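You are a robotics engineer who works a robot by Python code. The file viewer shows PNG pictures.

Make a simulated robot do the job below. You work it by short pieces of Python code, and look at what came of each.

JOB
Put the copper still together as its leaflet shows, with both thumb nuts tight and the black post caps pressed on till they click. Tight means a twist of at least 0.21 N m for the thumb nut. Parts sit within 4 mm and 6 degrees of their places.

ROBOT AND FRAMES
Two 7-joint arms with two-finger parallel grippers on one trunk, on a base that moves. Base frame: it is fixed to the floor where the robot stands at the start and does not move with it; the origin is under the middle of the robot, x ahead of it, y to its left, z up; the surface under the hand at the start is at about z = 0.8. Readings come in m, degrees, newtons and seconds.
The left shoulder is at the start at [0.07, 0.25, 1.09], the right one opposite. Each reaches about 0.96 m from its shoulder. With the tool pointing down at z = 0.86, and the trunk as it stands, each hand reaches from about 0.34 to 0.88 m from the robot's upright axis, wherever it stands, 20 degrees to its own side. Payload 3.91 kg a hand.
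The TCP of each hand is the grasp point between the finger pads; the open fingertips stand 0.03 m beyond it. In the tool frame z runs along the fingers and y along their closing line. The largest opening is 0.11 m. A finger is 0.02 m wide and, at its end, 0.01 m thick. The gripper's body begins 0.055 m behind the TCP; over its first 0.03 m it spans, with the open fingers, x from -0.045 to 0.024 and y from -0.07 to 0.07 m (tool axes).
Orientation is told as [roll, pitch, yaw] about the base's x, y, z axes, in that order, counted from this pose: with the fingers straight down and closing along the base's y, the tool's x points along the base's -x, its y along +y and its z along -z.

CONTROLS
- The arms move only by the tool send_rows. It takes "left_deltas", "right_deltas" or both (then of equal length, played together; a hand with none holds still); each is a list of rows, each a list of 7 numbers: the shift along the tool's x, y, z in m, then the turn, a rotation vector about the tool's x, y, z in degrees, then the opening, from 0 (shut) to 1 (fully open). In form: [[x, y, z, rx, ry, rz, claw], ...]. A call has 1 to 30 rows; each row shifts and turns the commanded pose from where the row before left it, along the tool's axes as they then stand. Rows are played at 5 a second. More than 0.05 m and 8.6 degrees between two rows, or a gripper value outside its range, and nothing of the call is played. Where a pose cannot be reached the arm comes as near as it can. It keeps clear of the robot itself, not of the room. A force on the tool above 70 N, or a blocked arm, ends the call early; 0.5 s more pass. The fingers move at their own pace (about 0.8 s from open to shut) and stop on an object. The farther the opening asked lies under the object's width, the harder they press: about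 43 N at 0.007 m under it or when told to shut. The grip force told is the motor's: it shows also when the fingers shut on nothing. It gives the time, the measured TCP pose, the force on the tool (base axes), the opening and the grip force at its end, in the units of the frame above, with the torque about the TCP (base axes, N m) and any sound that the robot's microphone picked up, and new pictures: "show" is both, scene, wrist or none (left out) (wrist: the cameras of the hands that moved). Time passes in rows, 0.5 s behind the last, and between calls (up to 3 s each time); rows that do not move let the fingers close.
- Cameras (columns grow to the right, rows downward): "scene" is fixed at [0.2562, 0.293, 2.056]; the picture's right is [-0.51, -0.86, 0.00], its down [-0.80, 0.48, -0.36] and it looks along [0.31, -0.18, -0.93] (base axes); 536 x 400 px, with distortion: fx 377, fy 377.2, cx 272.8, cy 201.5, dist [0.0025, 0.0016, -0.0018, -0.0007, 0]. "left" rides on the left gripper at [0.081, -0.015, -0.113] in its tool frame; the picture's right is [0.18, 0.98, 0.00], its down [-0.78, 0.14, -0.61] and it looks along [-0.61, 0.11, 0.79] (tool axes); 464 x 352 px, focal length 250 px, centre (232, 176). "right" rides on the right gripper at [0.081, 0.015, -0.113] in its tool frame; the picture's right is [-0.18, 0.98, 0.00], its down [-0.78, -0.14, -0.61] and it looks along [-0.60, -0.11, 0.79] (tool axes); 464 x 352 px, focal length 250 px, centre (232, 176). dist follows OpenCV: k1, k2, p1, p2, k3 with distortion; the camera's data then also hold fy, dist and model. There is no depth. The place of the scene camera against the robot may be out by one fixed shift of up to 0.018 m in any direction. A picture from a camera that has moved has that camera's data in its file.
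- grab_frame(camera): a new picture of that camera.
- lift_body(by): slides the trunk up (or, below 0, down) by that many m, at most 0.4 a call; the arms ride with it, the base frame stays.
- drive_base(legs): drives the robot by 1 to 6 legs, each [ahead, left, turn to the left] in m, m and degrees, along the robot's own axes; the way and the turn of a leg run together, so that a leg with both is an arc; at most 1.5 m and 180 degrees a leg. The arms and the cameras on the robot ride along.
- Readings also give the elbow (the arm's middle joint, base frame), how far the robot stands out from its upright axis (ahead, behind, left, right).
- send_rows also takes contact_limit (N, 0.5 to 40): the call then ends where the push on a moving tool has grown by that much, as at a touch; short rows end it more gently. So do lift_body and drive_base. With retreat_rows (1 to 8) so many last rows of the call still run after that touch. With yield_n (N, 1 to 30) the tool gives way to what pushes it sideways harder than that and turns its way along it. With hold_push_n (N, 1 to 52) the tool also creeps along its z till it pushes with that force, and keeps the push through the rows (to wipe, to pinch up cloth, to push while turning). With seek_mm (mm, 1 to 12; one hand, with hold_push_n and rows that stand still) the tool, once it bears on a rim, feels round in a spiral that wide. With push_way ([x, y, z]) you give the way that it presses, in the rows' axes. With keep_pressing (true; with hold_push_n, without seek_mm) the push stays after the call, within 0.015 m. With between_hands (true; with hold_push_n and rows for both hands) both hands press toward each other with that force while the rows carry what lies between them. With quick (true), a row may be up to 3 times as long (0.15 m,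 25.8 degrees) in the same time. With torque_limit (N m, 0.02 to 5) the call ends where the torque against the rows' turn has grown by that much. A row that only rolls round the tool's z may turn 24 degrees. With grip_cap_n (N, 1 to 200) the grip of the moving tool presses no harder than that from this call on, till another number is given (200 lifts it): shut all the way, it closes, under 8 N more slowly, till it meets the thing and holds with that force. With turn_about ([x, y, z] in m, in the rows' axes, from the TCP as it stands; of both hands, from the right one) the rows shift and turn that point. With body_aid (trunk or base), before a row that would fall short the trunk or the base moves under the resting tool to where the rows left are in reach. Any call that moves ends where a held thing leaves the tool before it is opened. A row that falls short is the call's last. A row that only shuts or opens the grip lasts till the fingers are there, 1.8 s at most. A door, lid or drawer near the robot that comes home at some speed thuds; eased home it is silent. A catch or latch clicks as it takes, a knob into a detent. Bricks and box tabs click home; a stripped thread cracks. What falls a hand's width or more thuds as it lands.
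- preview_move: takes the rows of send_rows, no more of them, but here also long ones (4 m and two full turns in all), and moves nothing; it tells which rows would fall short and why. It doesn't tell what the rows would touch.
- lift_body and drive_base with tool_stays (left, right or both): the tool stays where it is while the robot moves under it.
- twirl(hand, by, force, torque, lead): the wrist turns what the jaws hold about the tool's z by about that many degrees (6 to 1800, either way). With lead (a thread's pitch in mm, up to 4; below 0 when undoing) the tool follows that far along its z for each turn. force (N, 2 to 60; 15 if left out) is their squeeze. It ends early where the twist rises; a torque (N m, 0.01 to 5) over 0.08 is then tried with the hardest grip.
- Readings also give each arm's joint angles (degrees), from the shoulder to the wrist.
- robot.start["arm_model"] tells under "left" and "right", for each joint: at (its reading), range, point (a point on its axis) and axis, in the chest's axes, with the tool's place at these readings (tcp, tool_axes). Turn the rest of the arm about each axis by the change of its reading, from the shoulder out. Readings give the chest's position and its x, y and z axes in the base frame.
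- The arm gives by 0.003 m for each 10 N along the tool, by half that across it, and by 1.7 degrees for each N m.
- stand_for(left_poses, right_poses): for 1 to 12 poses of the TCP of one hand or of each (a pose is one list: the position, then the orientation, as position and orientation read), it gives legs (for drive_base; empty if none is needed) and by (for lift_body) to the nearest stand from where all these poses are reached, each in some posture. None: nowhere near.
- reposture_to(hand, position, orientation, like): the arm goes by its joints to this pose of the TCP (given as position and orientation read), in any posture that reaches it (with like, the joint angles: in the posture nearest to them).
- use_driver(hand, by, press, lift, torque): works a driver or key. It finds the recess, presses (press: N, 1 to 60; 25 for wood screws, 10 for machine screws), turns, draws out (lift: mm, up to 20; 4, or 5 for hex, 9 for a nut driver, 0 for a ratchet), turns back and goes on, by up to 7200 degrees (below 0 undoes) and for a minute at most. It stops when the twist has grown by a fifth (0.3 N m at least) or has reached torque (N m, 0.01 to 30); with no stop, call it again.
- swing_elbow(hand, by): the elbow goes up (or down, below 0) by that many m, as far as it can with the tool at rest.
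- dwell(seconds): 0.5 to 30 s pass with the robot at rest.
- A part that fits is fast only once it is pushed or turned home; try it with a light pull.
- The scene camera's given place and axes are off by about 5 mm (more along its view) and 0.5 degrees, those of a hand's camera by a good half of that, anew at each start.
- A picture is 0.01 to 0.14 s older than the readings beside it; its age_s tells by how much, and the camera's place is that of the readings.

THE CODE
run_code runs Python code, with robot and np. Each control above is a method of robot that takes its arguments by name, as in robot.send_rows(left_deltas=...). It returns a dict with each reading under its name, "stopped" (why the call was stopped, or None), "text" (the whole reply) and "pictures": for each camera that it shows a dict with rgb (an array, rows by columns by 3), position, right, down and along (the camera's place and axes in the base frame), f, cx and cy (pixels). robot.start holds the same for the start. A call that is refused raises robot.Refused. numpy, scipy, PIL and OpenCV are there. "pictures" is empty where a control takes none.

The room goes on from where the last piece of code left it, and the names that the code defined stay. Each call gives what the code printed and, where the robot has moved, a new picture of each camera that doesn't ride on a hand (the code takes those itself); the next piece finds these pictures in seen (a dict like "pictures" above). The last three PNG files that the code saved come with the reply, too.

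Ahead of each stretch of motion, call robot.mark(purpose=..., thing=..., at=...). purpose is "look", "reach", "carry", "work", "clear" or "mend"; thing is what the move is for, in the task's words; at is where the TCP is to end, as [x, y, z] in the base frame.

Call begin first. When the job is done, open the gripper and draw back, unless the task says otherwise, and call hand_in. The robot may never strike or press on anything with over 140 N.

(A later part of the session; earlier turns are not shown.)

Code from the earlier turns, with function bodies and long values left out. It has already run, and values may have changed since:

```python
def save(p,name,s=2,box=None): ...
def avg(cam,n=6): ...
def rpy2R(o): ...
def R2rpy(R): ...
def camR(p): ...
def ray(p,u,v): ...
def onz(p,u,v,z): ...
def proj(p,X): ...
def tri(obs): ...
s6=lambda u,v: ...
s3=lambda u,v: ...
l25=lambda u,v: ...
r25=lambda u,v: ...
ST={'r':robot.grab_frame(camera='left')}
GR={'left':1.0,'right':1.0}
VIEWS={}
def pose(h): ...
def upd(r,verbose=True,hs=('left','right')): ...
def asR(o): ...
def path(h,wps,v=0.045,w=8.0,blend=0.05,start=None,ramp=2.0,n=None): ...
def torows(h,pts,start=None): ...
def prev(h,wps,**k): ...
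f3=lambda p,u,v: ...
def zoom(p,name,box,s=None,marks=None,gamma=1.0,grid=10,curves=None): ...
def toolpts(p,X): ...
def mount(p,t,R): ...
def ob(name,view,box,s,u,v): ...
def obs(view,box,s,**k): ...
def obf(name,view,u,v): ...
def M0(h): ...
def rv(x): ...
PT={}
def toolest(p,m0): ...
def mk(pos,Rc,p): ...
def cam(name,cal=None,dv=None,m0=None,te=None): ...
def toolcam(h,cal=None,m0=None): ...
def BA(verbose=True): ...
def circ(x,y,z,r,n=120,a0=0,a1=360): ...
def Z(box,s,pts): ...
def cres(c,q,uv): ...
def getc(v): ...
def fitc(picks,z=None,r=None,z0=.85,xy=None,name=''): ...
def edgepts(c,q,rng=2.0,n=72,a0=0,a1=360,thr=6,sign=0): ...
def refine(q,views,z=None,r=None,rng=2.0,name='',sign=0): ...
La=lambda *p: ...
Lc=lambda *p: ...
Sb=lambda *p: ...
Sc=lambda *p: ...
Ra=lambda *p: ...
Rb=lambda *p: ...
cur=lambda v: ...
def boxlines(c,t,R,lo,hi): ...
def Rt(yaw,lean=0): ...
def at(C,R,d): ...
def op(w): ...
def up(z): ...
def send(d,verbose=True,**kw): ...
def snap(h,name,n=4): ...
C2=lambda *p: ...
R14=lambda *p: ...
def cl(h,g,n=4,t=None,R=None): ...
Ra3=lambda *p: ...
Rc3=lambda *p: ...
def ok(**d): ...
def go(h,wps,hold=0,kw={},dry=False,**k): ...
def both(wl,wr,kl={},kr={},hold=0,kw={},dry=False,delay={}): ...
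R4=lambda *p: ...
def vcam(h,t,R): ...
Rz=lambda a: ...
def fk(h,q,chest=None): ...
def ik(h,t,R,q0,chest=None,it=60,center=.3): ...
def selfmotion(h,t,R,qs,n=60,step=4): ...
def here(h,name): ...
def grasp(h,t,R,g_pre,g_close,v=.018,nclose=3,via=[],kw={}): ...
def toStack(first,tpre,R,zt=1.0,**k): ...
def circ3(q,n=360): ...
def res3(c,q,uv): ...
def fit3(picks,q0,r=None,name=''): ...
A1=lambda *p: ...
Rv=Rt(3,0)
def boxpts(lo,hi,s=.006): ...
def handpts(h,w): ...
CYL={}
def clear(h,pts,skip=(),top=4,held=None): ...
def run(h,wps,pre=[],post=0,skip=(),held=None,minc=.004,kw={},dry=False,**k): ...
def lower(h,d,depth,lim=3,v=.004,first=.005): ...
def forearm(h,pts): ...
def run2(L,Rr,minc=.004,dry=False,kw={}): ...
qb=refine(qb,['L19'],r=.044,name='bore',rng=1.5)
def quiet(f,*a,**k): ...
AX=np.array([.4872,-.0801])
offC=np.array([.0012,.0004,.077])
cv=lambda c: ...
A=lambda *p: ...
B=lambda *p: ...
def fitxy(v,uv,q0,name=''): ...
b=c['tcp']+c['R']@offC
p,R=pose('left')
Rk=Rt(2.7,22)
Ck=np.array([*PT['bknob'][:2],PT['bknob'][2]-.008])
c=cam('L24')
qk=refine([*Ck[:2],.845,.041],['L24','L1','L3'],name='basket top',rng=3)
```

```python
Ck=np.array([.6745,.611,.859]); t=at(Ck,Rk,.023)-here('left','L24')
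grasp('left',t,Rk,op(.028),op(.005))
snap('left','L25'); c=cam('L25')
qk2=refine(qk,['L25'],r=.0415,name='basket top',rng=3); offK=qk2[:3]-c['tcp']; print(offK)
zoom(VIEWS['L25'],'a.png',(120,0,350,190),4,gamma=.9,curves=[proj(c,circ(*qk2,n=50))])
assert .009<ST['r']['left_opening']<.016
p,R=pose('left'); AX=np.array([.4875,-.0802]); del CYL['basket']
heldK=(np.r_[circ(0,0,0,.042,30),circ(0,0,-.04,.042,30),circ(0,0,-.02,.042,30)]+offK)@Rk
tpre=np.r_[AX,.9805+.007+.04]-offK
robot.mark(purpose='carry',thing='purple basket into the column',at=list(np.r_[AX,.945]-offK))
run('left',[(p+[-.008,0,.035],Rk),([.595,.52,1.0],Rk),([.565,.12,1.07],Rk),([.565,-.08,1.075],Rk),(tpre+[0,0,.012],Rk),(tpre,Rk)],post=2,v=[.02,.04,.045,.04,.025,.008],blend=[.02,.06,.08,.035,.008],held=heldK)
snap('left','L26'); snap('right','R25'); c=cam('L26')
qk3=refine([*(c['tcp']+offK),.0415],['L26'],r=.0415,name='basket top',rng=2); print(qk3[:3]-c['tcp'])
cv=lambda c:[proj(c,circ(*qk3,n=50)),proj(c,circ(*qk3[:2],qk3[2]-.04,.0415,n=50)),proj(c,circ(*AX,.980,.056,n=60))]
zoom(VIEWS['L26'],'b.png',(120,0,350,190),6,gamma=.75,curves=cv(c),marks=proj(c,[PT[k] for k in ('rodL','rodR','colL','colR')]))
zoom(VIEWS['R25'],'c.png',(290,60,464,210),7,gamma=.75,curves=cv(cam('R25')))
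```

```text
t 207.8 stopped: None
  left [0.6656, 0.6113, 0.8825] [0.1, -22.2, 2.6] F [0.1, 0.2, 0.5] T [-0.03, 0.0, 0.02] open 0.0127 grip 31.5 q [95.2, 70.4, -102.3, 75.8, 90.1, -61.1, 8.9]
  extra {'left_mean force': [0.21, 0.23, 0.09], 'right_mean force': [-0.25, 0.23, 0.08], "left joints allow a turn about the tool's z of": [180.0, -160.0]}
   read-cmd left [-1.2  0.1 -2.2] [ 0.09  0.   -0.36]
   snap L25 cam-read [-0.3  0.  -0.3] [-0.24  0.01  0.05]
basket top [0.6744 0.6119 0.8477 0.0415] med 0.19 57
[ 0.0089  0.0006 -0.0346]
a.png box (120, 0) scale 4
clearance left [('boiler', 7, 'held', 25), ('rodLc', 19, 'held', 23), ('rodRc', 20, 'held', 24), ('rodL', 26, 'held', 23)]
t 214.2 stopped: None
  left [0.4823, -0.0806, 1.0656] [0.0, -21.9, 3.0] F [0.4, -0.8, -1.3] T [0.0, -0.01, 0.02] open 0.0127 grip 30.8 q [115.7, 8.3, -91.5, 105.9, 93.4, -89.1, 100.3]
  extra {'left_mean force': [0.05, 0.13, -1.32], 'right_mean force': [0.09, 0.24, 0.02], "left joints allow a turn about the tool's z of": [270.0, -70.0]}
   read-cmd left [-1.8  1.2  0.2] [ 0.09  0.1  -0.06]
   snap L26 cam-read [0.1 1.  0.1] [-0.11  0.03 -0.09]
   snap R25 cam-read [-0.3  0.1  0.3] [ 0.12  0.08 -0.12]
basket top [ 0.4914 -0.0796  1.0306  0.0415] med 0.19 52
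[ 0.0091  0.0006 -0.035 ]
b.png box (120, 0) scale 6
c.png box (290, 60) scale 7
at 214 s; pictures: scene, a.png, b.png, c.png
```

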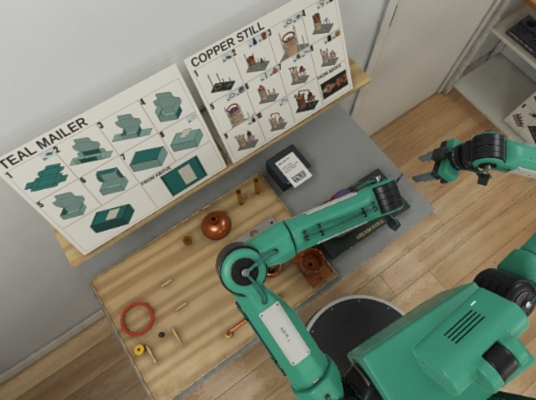

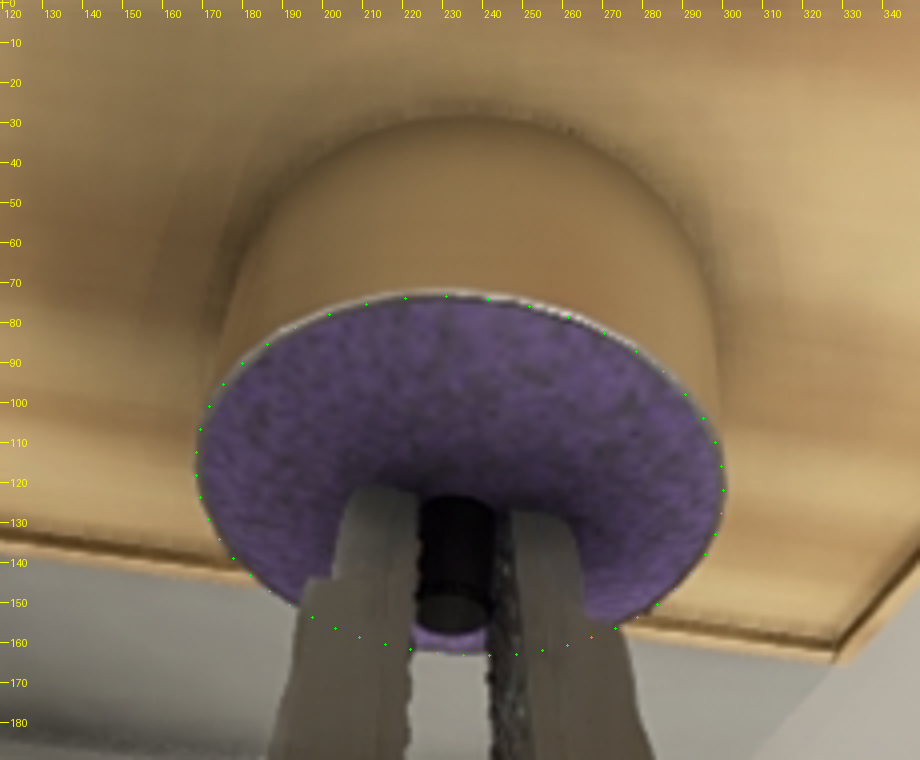

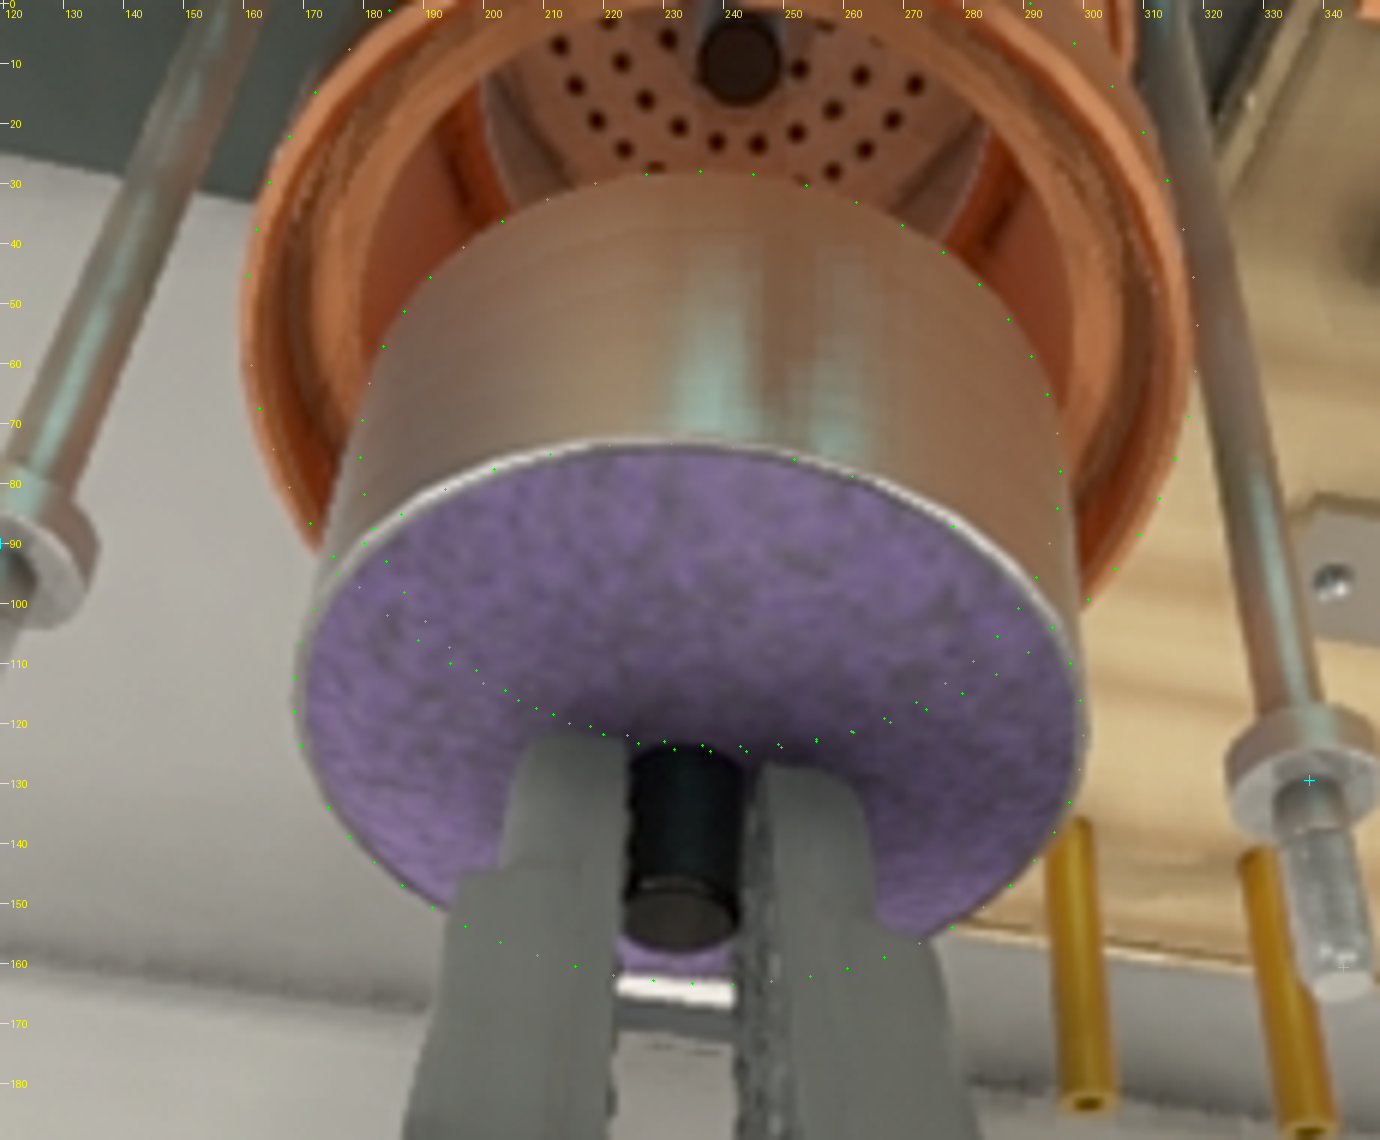

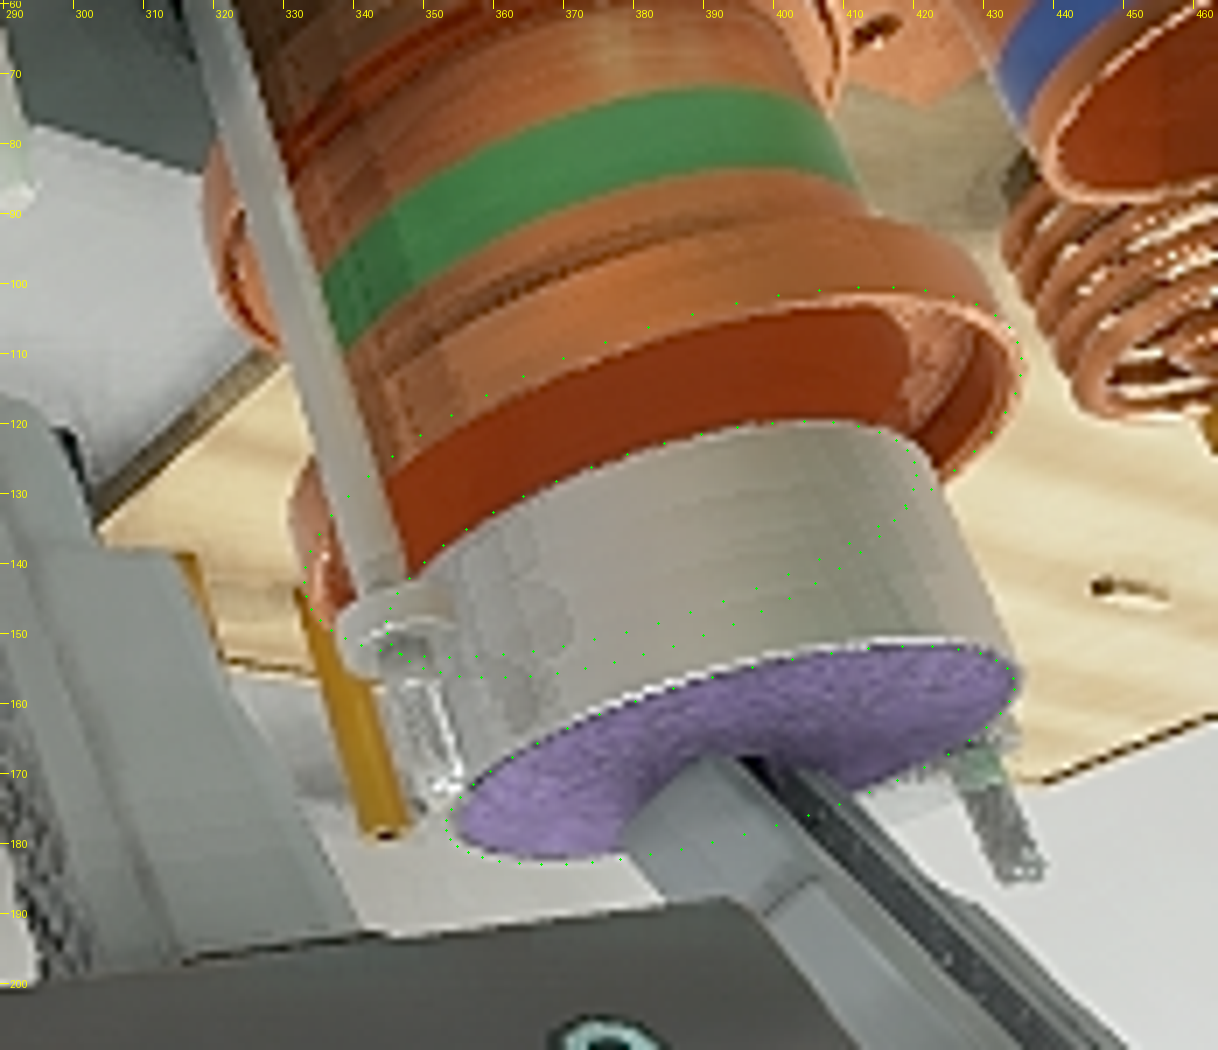

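```python
a=refine([*AX,.970,.044],[('L26',85,275)],z=.970,r=.044,name='bore',rng=2.5)
a2=refine([*AX,.980,.056],[('L26',30,330)],z=.980,r=.056,name='lip',rng=2.5)
kb=refine([*qk3[:2],qk3[2]-.04,.042],[('L26',100,260)],z=qk3[2]-.04,r=.042,name='basket foot',rng=2)
d=(a[:2]+a2[:2])/2-(kb[:2]+qk3[:2])/2; print(d*1e3)
pts=path('left',[(pose('left')[0]+[*d,-.09],Rk)],v=.01); clear('left',pts,skip=('boiler',))
assert abs(d).max()<.006
lower('left',d,.094,lim=3,v=.005,first=.008)
snap('left','L27'); c=cam('L27'); print('basket top',c['tcp']+offK)
zoom(VIEWS['L27'],'b.png',(100,20,370,220),5,gamma=.75)
```

```text
bore [ 0.4888 -0.0806  0.97    0.044 ] med 0.13 53
lip [ 0.4886 -0.0806  0.98    0.056 ] med 0.56 41
basket foot [ 0.4918 -0.0794  0.9906  0.042 ] med 0.19 66
[-2.855 -1.118]
clearance left [('rodR', 11, 'body', 9), ('rodL', 12, 'body', 9), ('rodRc', 15, 'body', 11), ('rodLc', 15, 'body', 11)]
t 218.4 stopped: stopped in row 19 (left hand): the force on the tool changed by as much as was asked; the commanded pose now lies on the row's line, as far along as the tool got
  left [0.4767, -0.0823, 0.9829] [0.1, -22.0, 3.0] F [0.4, 0.4, 0.1] T [0.01, -0.05, -0.01] open 0.0127 grip 30.2 q [109.8, 7.0, -97.4, 109.9, 85.5, -84.5, 106.0]
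  extra {"left joints allow a turn about the tool's z of": [270.0, -70.0], 'stopped in row 19 (left hand)': "the force on the tool changed by as much as was asked; the commanded pose now lies on the row's line, as far along as the tool got"}
   read-cmd left [-2.7 -0.6 11.3] [ 0.1  -0.1   0.04]
moved [ -5.6  -1.7 -82.7]
   snap L27 cam-read [ 0.3  2.3 -0.1] [-0.15  0.07 -0.03]
basket top [ 0.4857 -0.0806  0.9482]
b.png box (100, 20) scale 5
at 218 s; pictures: scene, b.png
```

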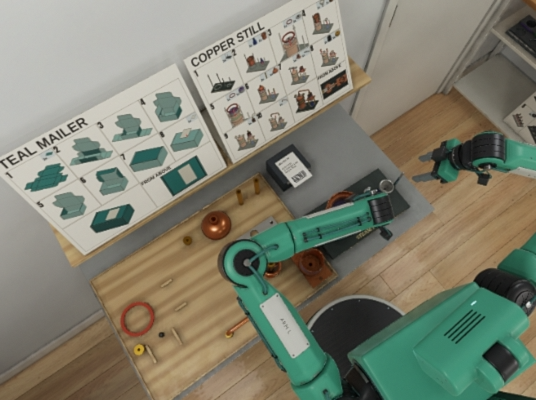

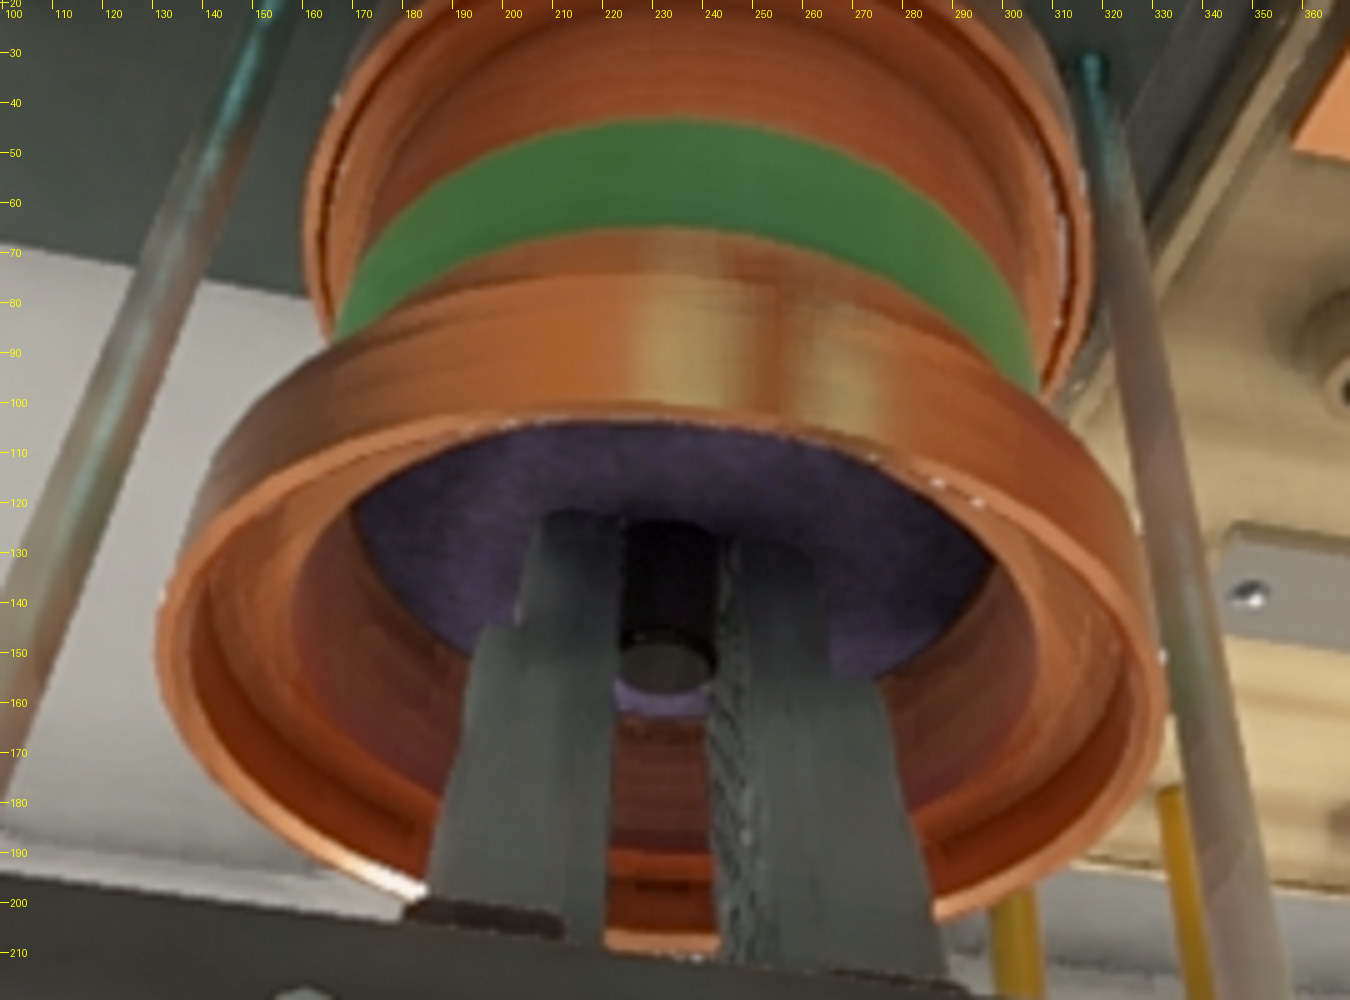

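```python
A=lambda *p:Z((100,0),5,p)
print(fitc({'L19':A((428,430),(470,565),(560,645),(660,668),(770,640),(860,545),(893,430))},xy=qb[:2],z0=.815,name='ledge top outer (tray; floor .8075)'))
print(fitc({'L19':A((428,430),(470,565),(560,645),(660,668),(770,640),(860,545),(893,430))},r=.044,z0=.815,name='same, r fixed'))
print(refine([*qk[:2],.8075,.042],[('L24',110,250),('L25',110,250),('L1',150,280)],name='basket foot in tray',rng=2.5), qk[2])
a=refine([*AX,.970,.044],[('L27',-100,100)],r=.044,name='bore',rng=3)
a2=refine([*AX,.980,.056],['L27'],r=.056,name='lip',rng=3)
```

```text
ledge top outer (tray; floor .8075) [0.5209 0.3596 0.815  0.0429] rms 0.44
[0.5209 0.3596 0.815  0.0429]
same, r fixed [0.5229 0.3585 0.8089 0.044 ] rms 0.35
[0.5229 0.3585 0.8089 0.044 ]
basket foot in tray [0.6742 0.6109 0.8078 0.0419] med 0.18 164
[0.6742 0.6109 0.8078 0.0419] 0.8471149991286756
bore [ 0.4879 -0.0799  0.9693  0.044 ] med 0.12 40
lip [ 0.4869 -0.0799  0.9805  0.056 ] med 0.23 59
at 218 s; pictures: none, as the robot has not moved
```

```python
p,R=pose('left'); G2=np.array([.5485,.6372,.821])
robot.mark(purpose='clear',thing='purple basket',at=list(p+[-.015,0,.11]))
GR['left']=op(.028); robot.mark(purpose='reach',thing='second red gasket',at=[G2[0],G2[1],.841])
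run('left',[(p+[-.004,0,.04],R),(p+[-.004,0,.125],R,op(.035)),([.51,.12,1.10],Rt(3,10),op(.045)),([.545,.55,1.0],Rv),([G2[0],G2[1],.94],Rv),([G2[0],G2[1],.885],Rv)],pre=[[0,0,0,0,0,0,op(.028)]]*2,v=[.02,.035,.045,.045,.04,.02],blend=[.02,.04,.08,.08,.03],skip=('boiler',))
snap('left','L28'); snap('right','R26'); c=cam('L28')
qo=refine([*G2,.0515],['L28'],z=.821,name='outer',rng=3); qi=refine([*G2,.042],['L28'],z=.821,name='inner',rng=3)
zoom(VIEWS['L28'],'a.png',(0,0,464,220),4,gamma=1.,curves=[proj(c,circ(*q,n=50)) for q in (qo,qi)])
zoom(VIEWS['R26'],'b.png',(290,50,464,200),5,gamma=.75)
```

```text
clearance left [('rodR', 12, 'body', 0), ('rodL', 14, 'body', 0), ('rodRc', 27, 'body', 0), ('rodLc', 28, 'body', 0)]
t 225.4 stopped: None
  left [0.5509, 0.6381, 0.8811] [-0.3, 0.0, 2.8] F [-0.2, -0.1, -0.6] T [0.01, -0.02, -0.02] open 0.0447 grip 0.0 q [92.6, 77.2, -96.1, 79.9, 91.5, -86.3, 5.4]
  extra {"left joints allow a turn about the tool's z of": [170.0, -160.0]}
   read-cmd left [ 2.4  0.9 -3.9] [-0.3  -0.02 -0.2 ]
   snap L28 cam-read [ 1.2  0.8 -0.8] [-0.02 -0.04  0.07]
   snap R26 cam-read [-1.2  0.7 -0.6] [-0.03 -0.16  0.02]
outer [0.55   0.6379 0.821  0.0515] med 0.19 62
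inner [0.55   0.6379 0.821  0.0421] med 0.09 62
a.png box (0, 0) scale 4
b.png box (290, 50) scale 5
at 225 s; pictures: scene, a.png, b.png
```

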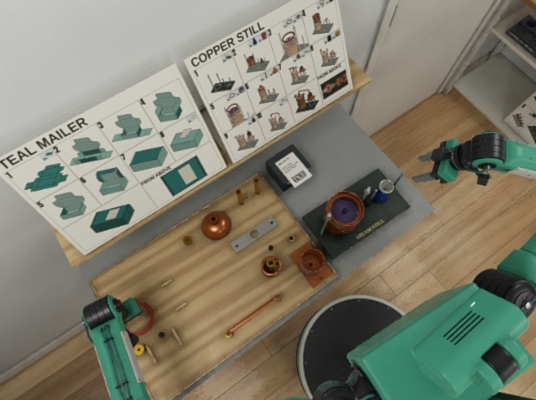

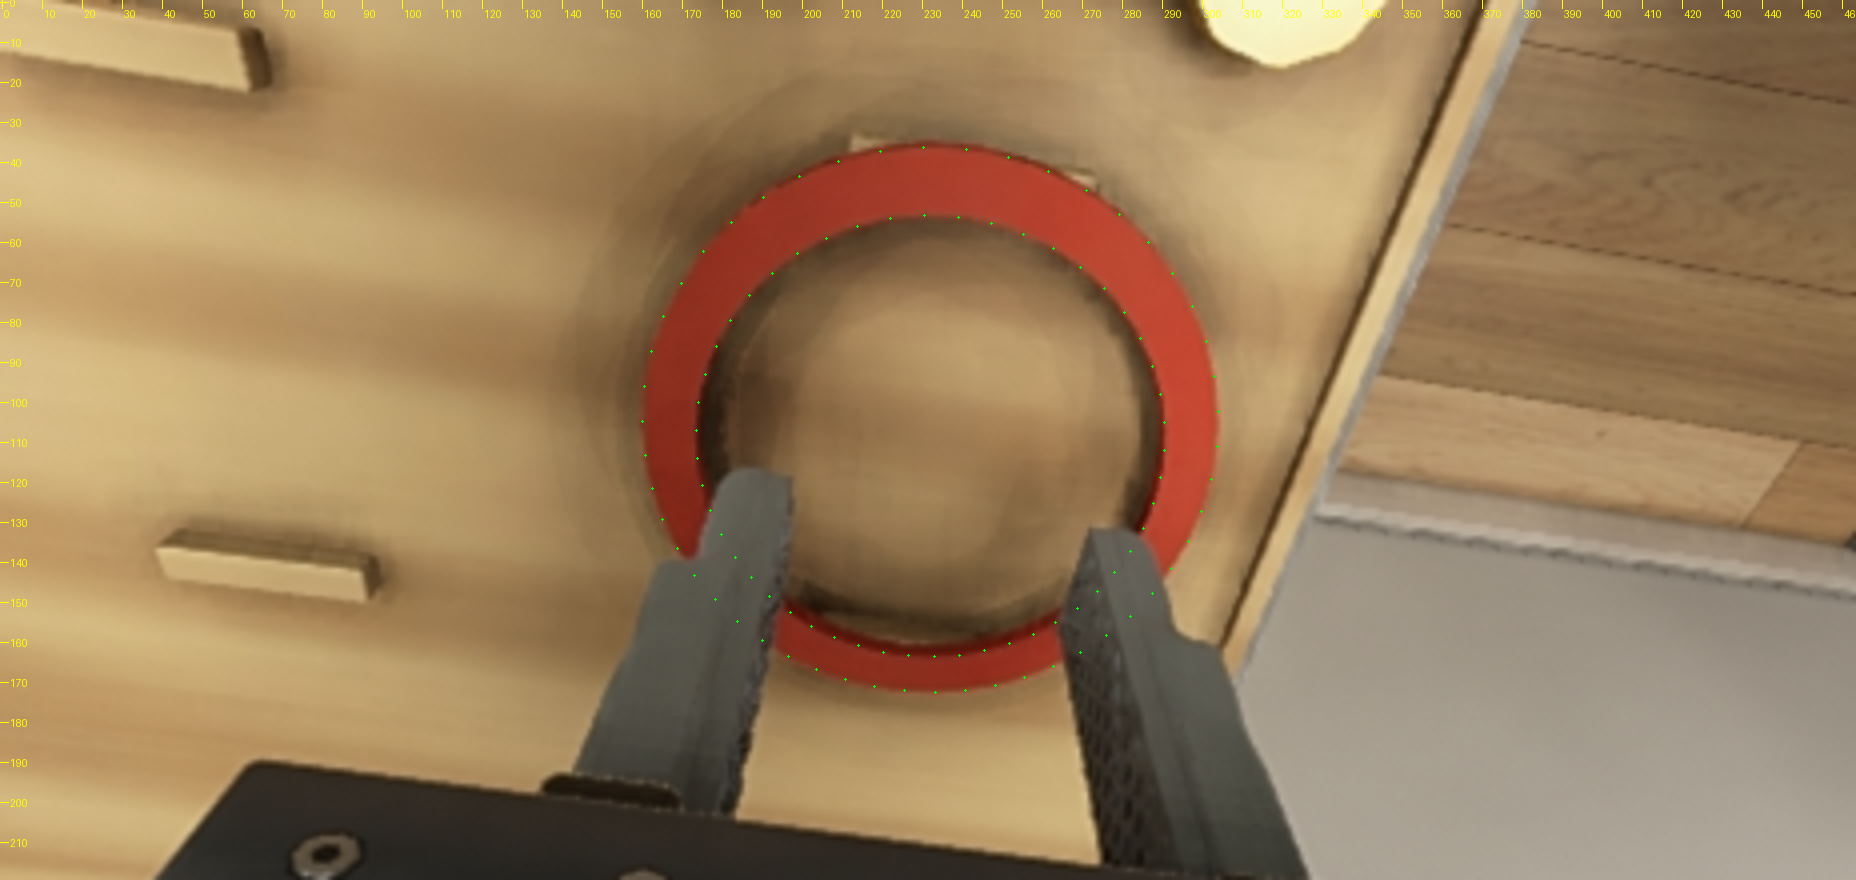

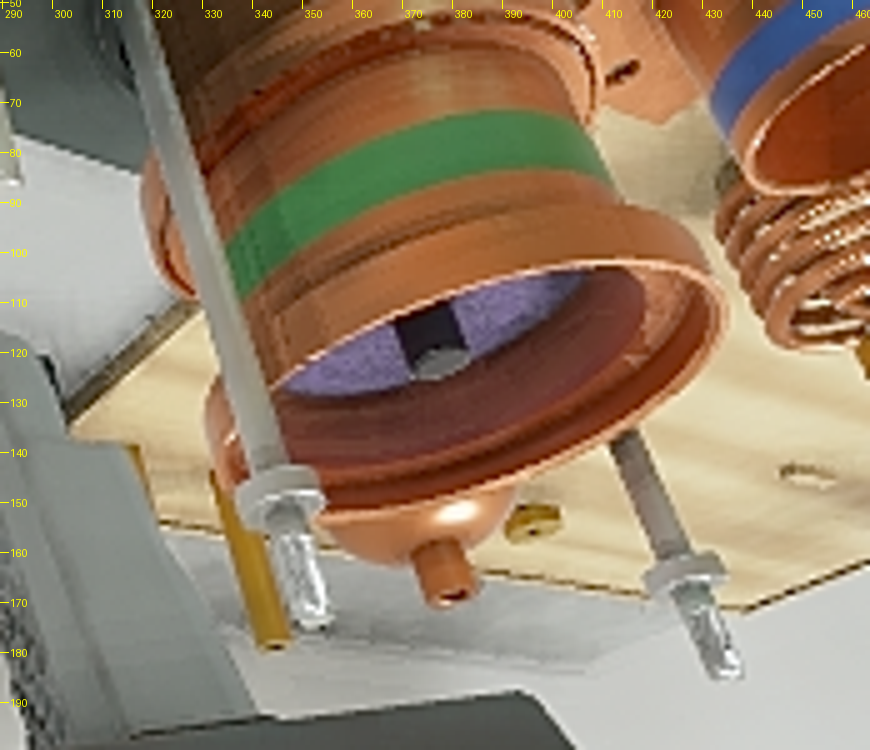

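```python
t=np.array([.55,.6379,.8405])-here('left','L28')
grasp('left',t,Rv,op(.054),op(.068),v=.015,nclose=3)
snap('left','L29'); c=cam('L29')
qi=refine([.55,.6379,.821,.042],['L29'],r=.042,name='inner',rng=3); offG=c['R'].T@(qi[:3]-c['tcp']); print(offG)
assert .061<ST['r']['left_opening']<.066
p,R=pose('left'); Rg2=Rt(-10,0); AX=np.array([.4877,-.0802])
tpre=np.r_[AX,.9805+.004+.007]-Rg2@offG
robot.mark(purpose='carry',thing='second red gasket onto the column seat',at=[*AX,.992])
run('left',[(p+[0,0,.12],Rv),([.52,.25,1.09],Rg2),([tpre[0],-.01,1.10],Rg2),([*tpre[:2],1.095],Rg2),(tpre+[0,0,.03],Rg2),(tpre,Rg2)],v=[.03,.045,.045,.035,.02,.012],blend=[.06,.08,.04,.02,.01],held=circ(0,0,.02,.052,40),skip=('boiler',))
snap('left','L30');snap('right','R27'); c=cam('L30')
qg=refine([*(c['tcp']+c['R']@offG),.042],['L30'],r=.042,name='gasket',rng=2.5); print(c['R'].T@(qg[:3]-c['tcp']))
a=refine([*AX,.9803,.056],['L30'],z=.9803,name='lip outer',rng=3)
cv=lambda c:[proj(c,circ(*qg,n=50)),proj(c,circ(*a,n=60))]
zoom(VIEWS['L30'],'a.png',(100,10,400,230),5,gamma=.75,curves=cv(c),marks=proj(c,[PT[k] for k in ('rodRb','rodLb','colL','colR')]))
zoom(VIEWS['R27'],'b.png',(290,50,464,200),7,gamma=.75,curves=cv(cam('R27')))
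```

```text
t 227.4 stopped: None
  left [0.5504, 0.6369, 0.8427] [-0.1, 0.1, 3.1] F [-0.6, 0.6, 1.5] T [0.0, 0.0, -0.02] open 0.064 grip 0.2 q [91.6, 76.4, -100.9, 79.4, 92.2, -80.9, 5.9]
  extra {'left_mean force': [-0.2, -0.02, 0.36], 'right_mean force': [0.04, -0.23, -0.27], "left joints allow a turn about the tool's z of": [170.0, -160.0]}
   read-cmd left [ 3.4  0.1 -2.1] [-0.4   0.08 -0.1 ]
   snap L29 cam-read [ 0.5  0.3 -1.9] [-0.02  0.16  0.08]
inner [0.5488 0.6374 0.8213 0.042 ] med 0.12 60
[0.0017 0.0005 0.0204]
clearance left [('rodRc', 9, 'fing', 26), ('rodLc', 9, 'fing', 26), ('rodR', 16, 'fing', 24), ('rodL', 16, 'fing', 24)]
t 234.0 stopped: None
  left [0.4883, -0.0789, 1.0087] [0.3, 0.1, -9.6] F [0.5, 0.3, 0.2] T [0.02, -0.02, 0.0] open 0.064 grip 0.0 q [107.2, 8.7, -92.8, 97.2, 106.6, -87.9, 78.1]
  extra {"left joints allow a turn about the tool's z of": [250.0, -130.0]}
   read-cmd left [ 1.4  3.5 -0.1] [-0.09  0.13  0.3 ]
   snap L30 cam-read [ 0.8 -1.8 -1. ] [-0.15 -0.07 -0.03]
   snap R27 cam-read [ 0.2 -1.4 -0.1] [-0.06 -0.03  0.04]
gasket [ 0.4874 -0.0792  0.9879  0.042 ] med 0.1 57
[0.0014 0.0004 0.0203]
lip outer [ 0.4892 -0.0803  0.9803  0.0558] med 0.53 47
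a.png box (100, 10) scale 5
b.png box (290, 50) scale 7
at 234 s; pictures: scene, a.png, b.png
```

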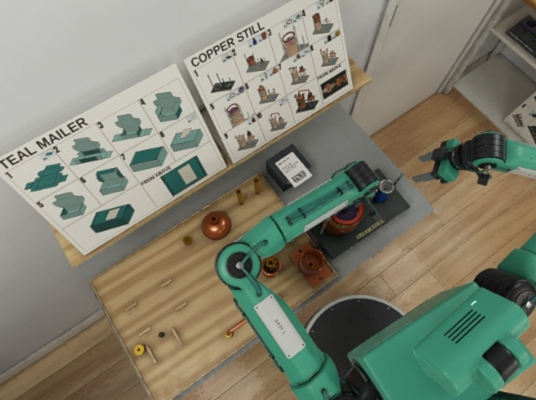

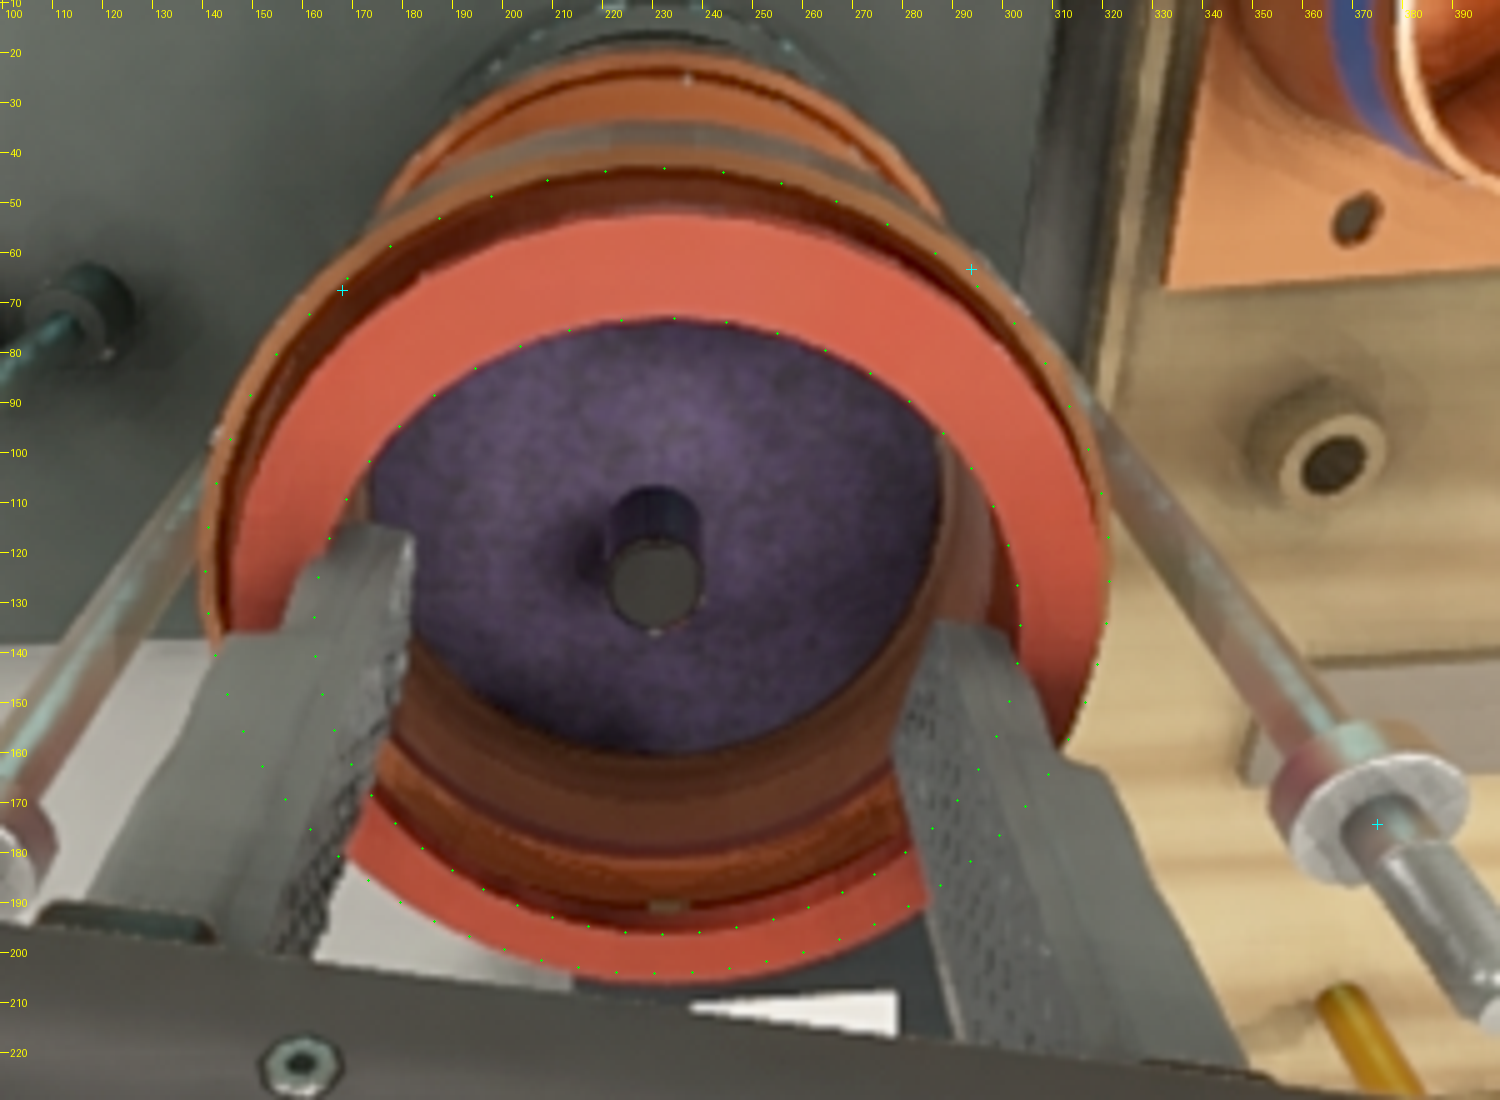

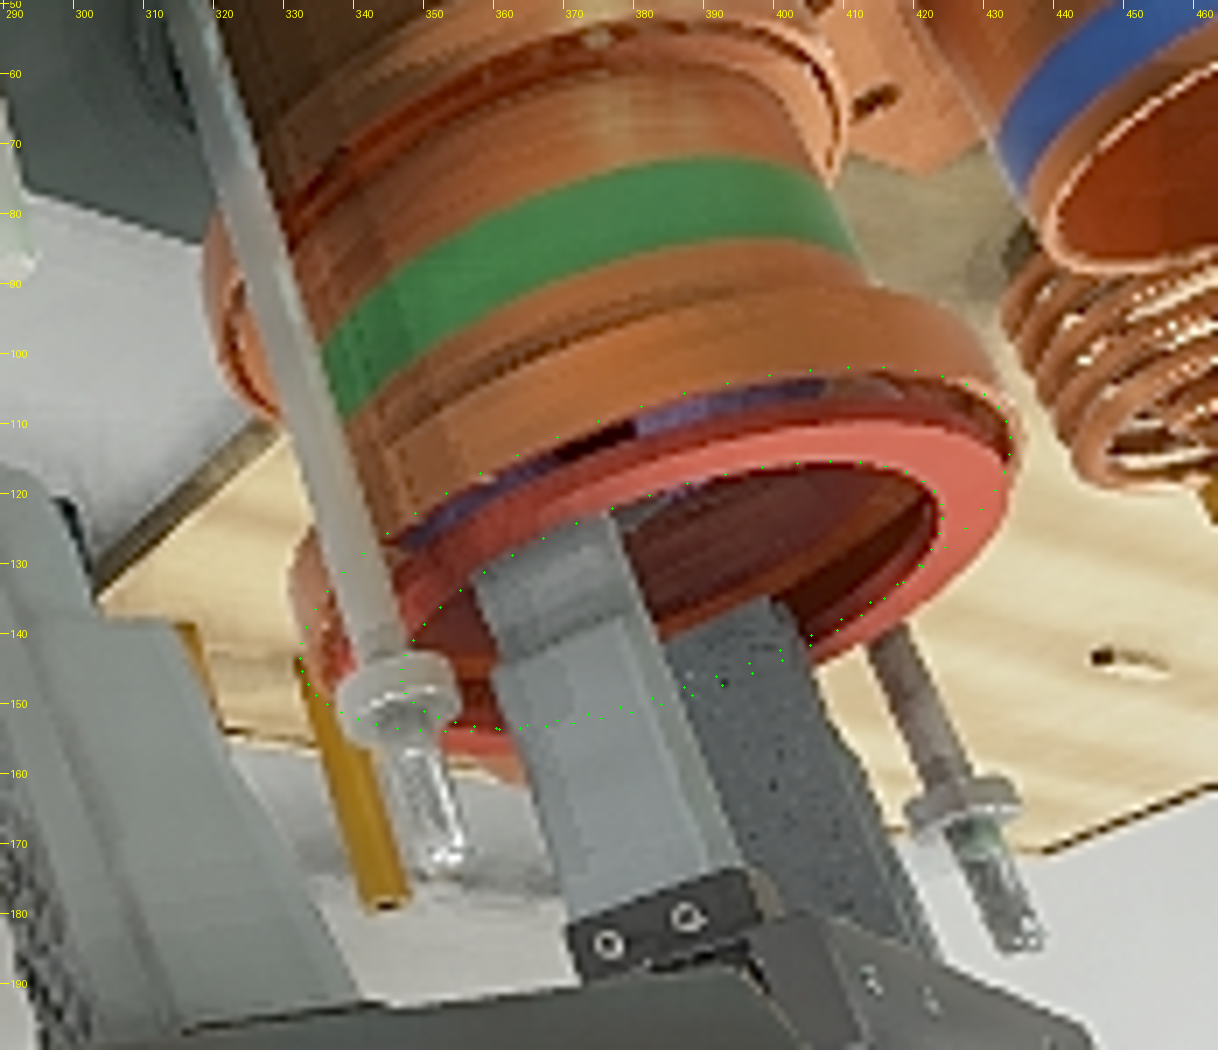

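```python
b1=refine([.4878,-.0803,.9803,.054],[('L30',70,260)],z=.9803,name='lip inner',rng=2.5,sign=1)
b2=refine([.4878,-.0803,.970,.044],[('L30',-55,35)],z=.970,r=.044,name='bore far',rng=2.5,sign=1)
print('knob',onz(c,*Z((100,10),5,[(655,585)])[0],.9648))
d=b1[:2]-qg[:2]; print(d*1e3); assert abs(d).max()<.003
lower('left',d,.02,lim=3,v=.0025,first=.002)
snap('left','L31');snap('right','R28'); c=cam('L31')
g2=refine([*(c['tcp']+c['R']@offG),.042],['L31','R28'],name='gasket inner 2 views')
zoom(VIEWS['L31'],'a.png',(100,10,400,230),4,gamma=.75)
zoom(VIEWS['R28'],'b.png',(290,50,464,200),6,gamma=.75)
```

```text
lip inner [ 0.4874 -0.0805  0.9803  0.0542] med 0.12 57
bore far [ 0.4867 -0.0804  0.97    0.044 ] med 0.09 72
knob [ 0.4868 -0.0808  0.9648]
[ 0.0233 -1.2819]
t 236.3 stopped: stopped in row 9 (left hand): the force on the tool changed by as much as was asked; the commanded pose now lies on the row's line, as far along as the tool got
  left [0.4886, -0.0808, 0.9966] [0.2, 0.1, -9.6] F [0.4, -0.1, 0.4] T [-0.04, 0.04, -0.02] open 0.064 grip 0.1 q [106.1, 8.6, -93.3, 97.5, 105.5, -87.1, 78.4]
  extra {"left joints allow a turn about the tool's z of": [250.0, -130.0], 'stopped in row 9 (left hand)': "the force on the tool changed by as much as was asked; the commanded pose now lies on the row's line, as far along as the tool got"}
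   read-cmd left [ 0.3 -0.6  7.9] [-0.1   0.02  0.  ]
moved [  0.3  -1.9 -12.1]
   snap L31 cam-read [ 1.   0.4 -0.2] [-0.04 -0.09 -0.13]
   snap R28 cam-read [ 0.3 -1.4 -0.1] [-0.05 -0.02  0.03]
gasket inner 2 views [ 0.4882 -0.08    0.9756  0.0422] med 0.11 100
a.png box (100, 10) scale 4
b.png box (290, 50) scale 6
at 236 s; pictures: scene, a.png, b.png
```

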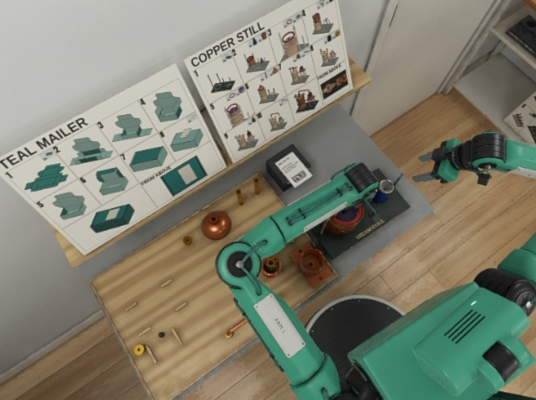

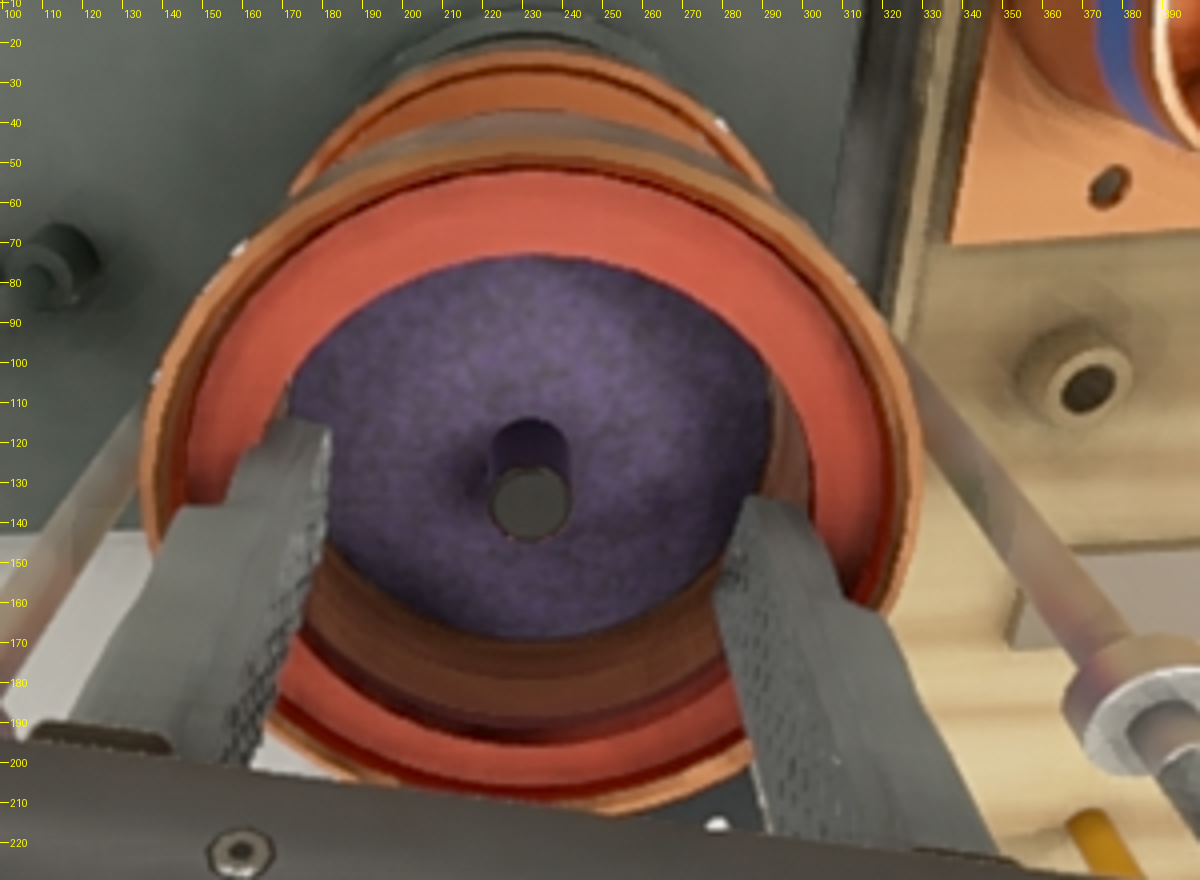

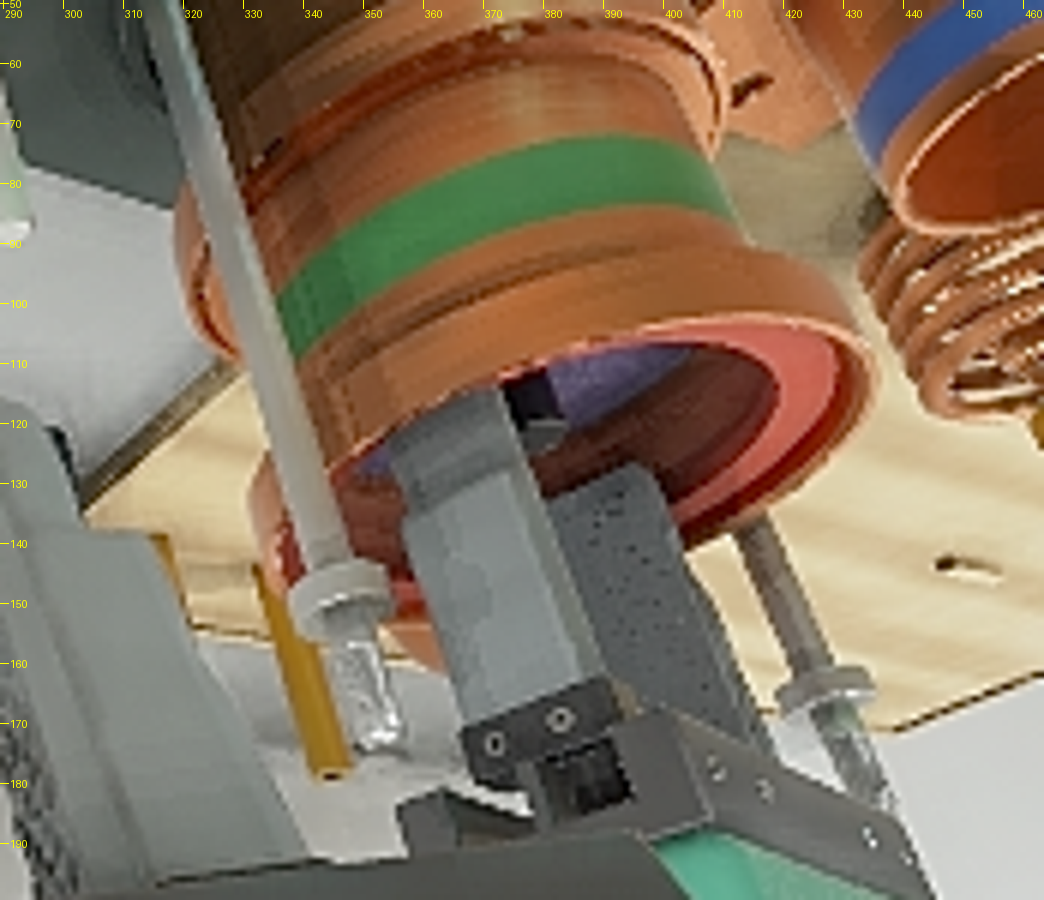

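```python
p,R=pose('left'); Rd=Rt(2.7,24); Cd=np.array([*PT['dome'][:2],PT['dome'][2]-.010]); print(PT['dome'])
robot.mark(purpose='clear',thing='second red gasket',at=list(p+[0,0,.1]))
GR['left']=op(.052); robot.mark(purpose='reach',thing='copper dome',at=list(at(Cd,Rd,.02)))
run('left',[(p+[0,0,.105],R,op(.048)),([.55,.12,1.09],Rt(0,15),op(.045)),([.625,.275,1.02],Rd),(at(Cd,Rd,.02+.085),Rd),(at(Cd,Rd,.02+.05),Rd)],pre=[[0,0,0,0,0,0,op(.052)]],v=[.025,.045,.045,.03,.02],blend=[.03,.08,.05,.02],skip=('boiler',))
snap('left','L32'); c=cam('L32')
qd=refine([*Cd[:2],.8115,.0515],[('L32',80,280)],z=.8115,name='dome flange',rng=3)
qn=refine([*Cd[:2],.8826,.0105],['L32'],z=.8826,name='neck top',rng=2.5)
zoom(VIEWS['L32'],'a.png',(120,0,350,190),6,gamma=.8,curves=[proj(c,circ(*qd,n=50)),proj(c,circ(*qn,n=20))],marks=proj(c,[PT['dome']]))
```

```text
[0.6977 0.2786 0.8831]
clearance left [('rodR', 14, 'body', 0), ('rodL', 15, 'body', 0), ('rodLc', 19, 'fing', 1), ('rodRc', 19, 'fing', 0)]
t 240.8 stopped: None
  left [0.6731, 0.2754, 0.9378] [0.1, -24.1, 2.1] F [0.2, -0.1, -1.0] T [0.01, 0.0, 0.0] open 0.0449 grip 0.1 q [100.4, 49.9, -100.9, 100.5, 76.1, -71.6, 55.9]
  extra {"left joints allow a turn about the tool's z of": [230.0, -120.0]}
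   read-cmd left [ 3.8 -1.8  0.7] [ 0.1  -0.1  -0.56]
   snap L32 cam-read [ 0.8  2.1 -0.8] [-0.    0.04 -0.  ]
dome flange [0.702  0.2796 0.8115 0.0529] med 0.16 48
neck top [0.6971 0.2773 0.8826 0.0109] med 0.43 42
a.png box (120, 0) scale 6
at 241 s; pictures: scene, a.png
```

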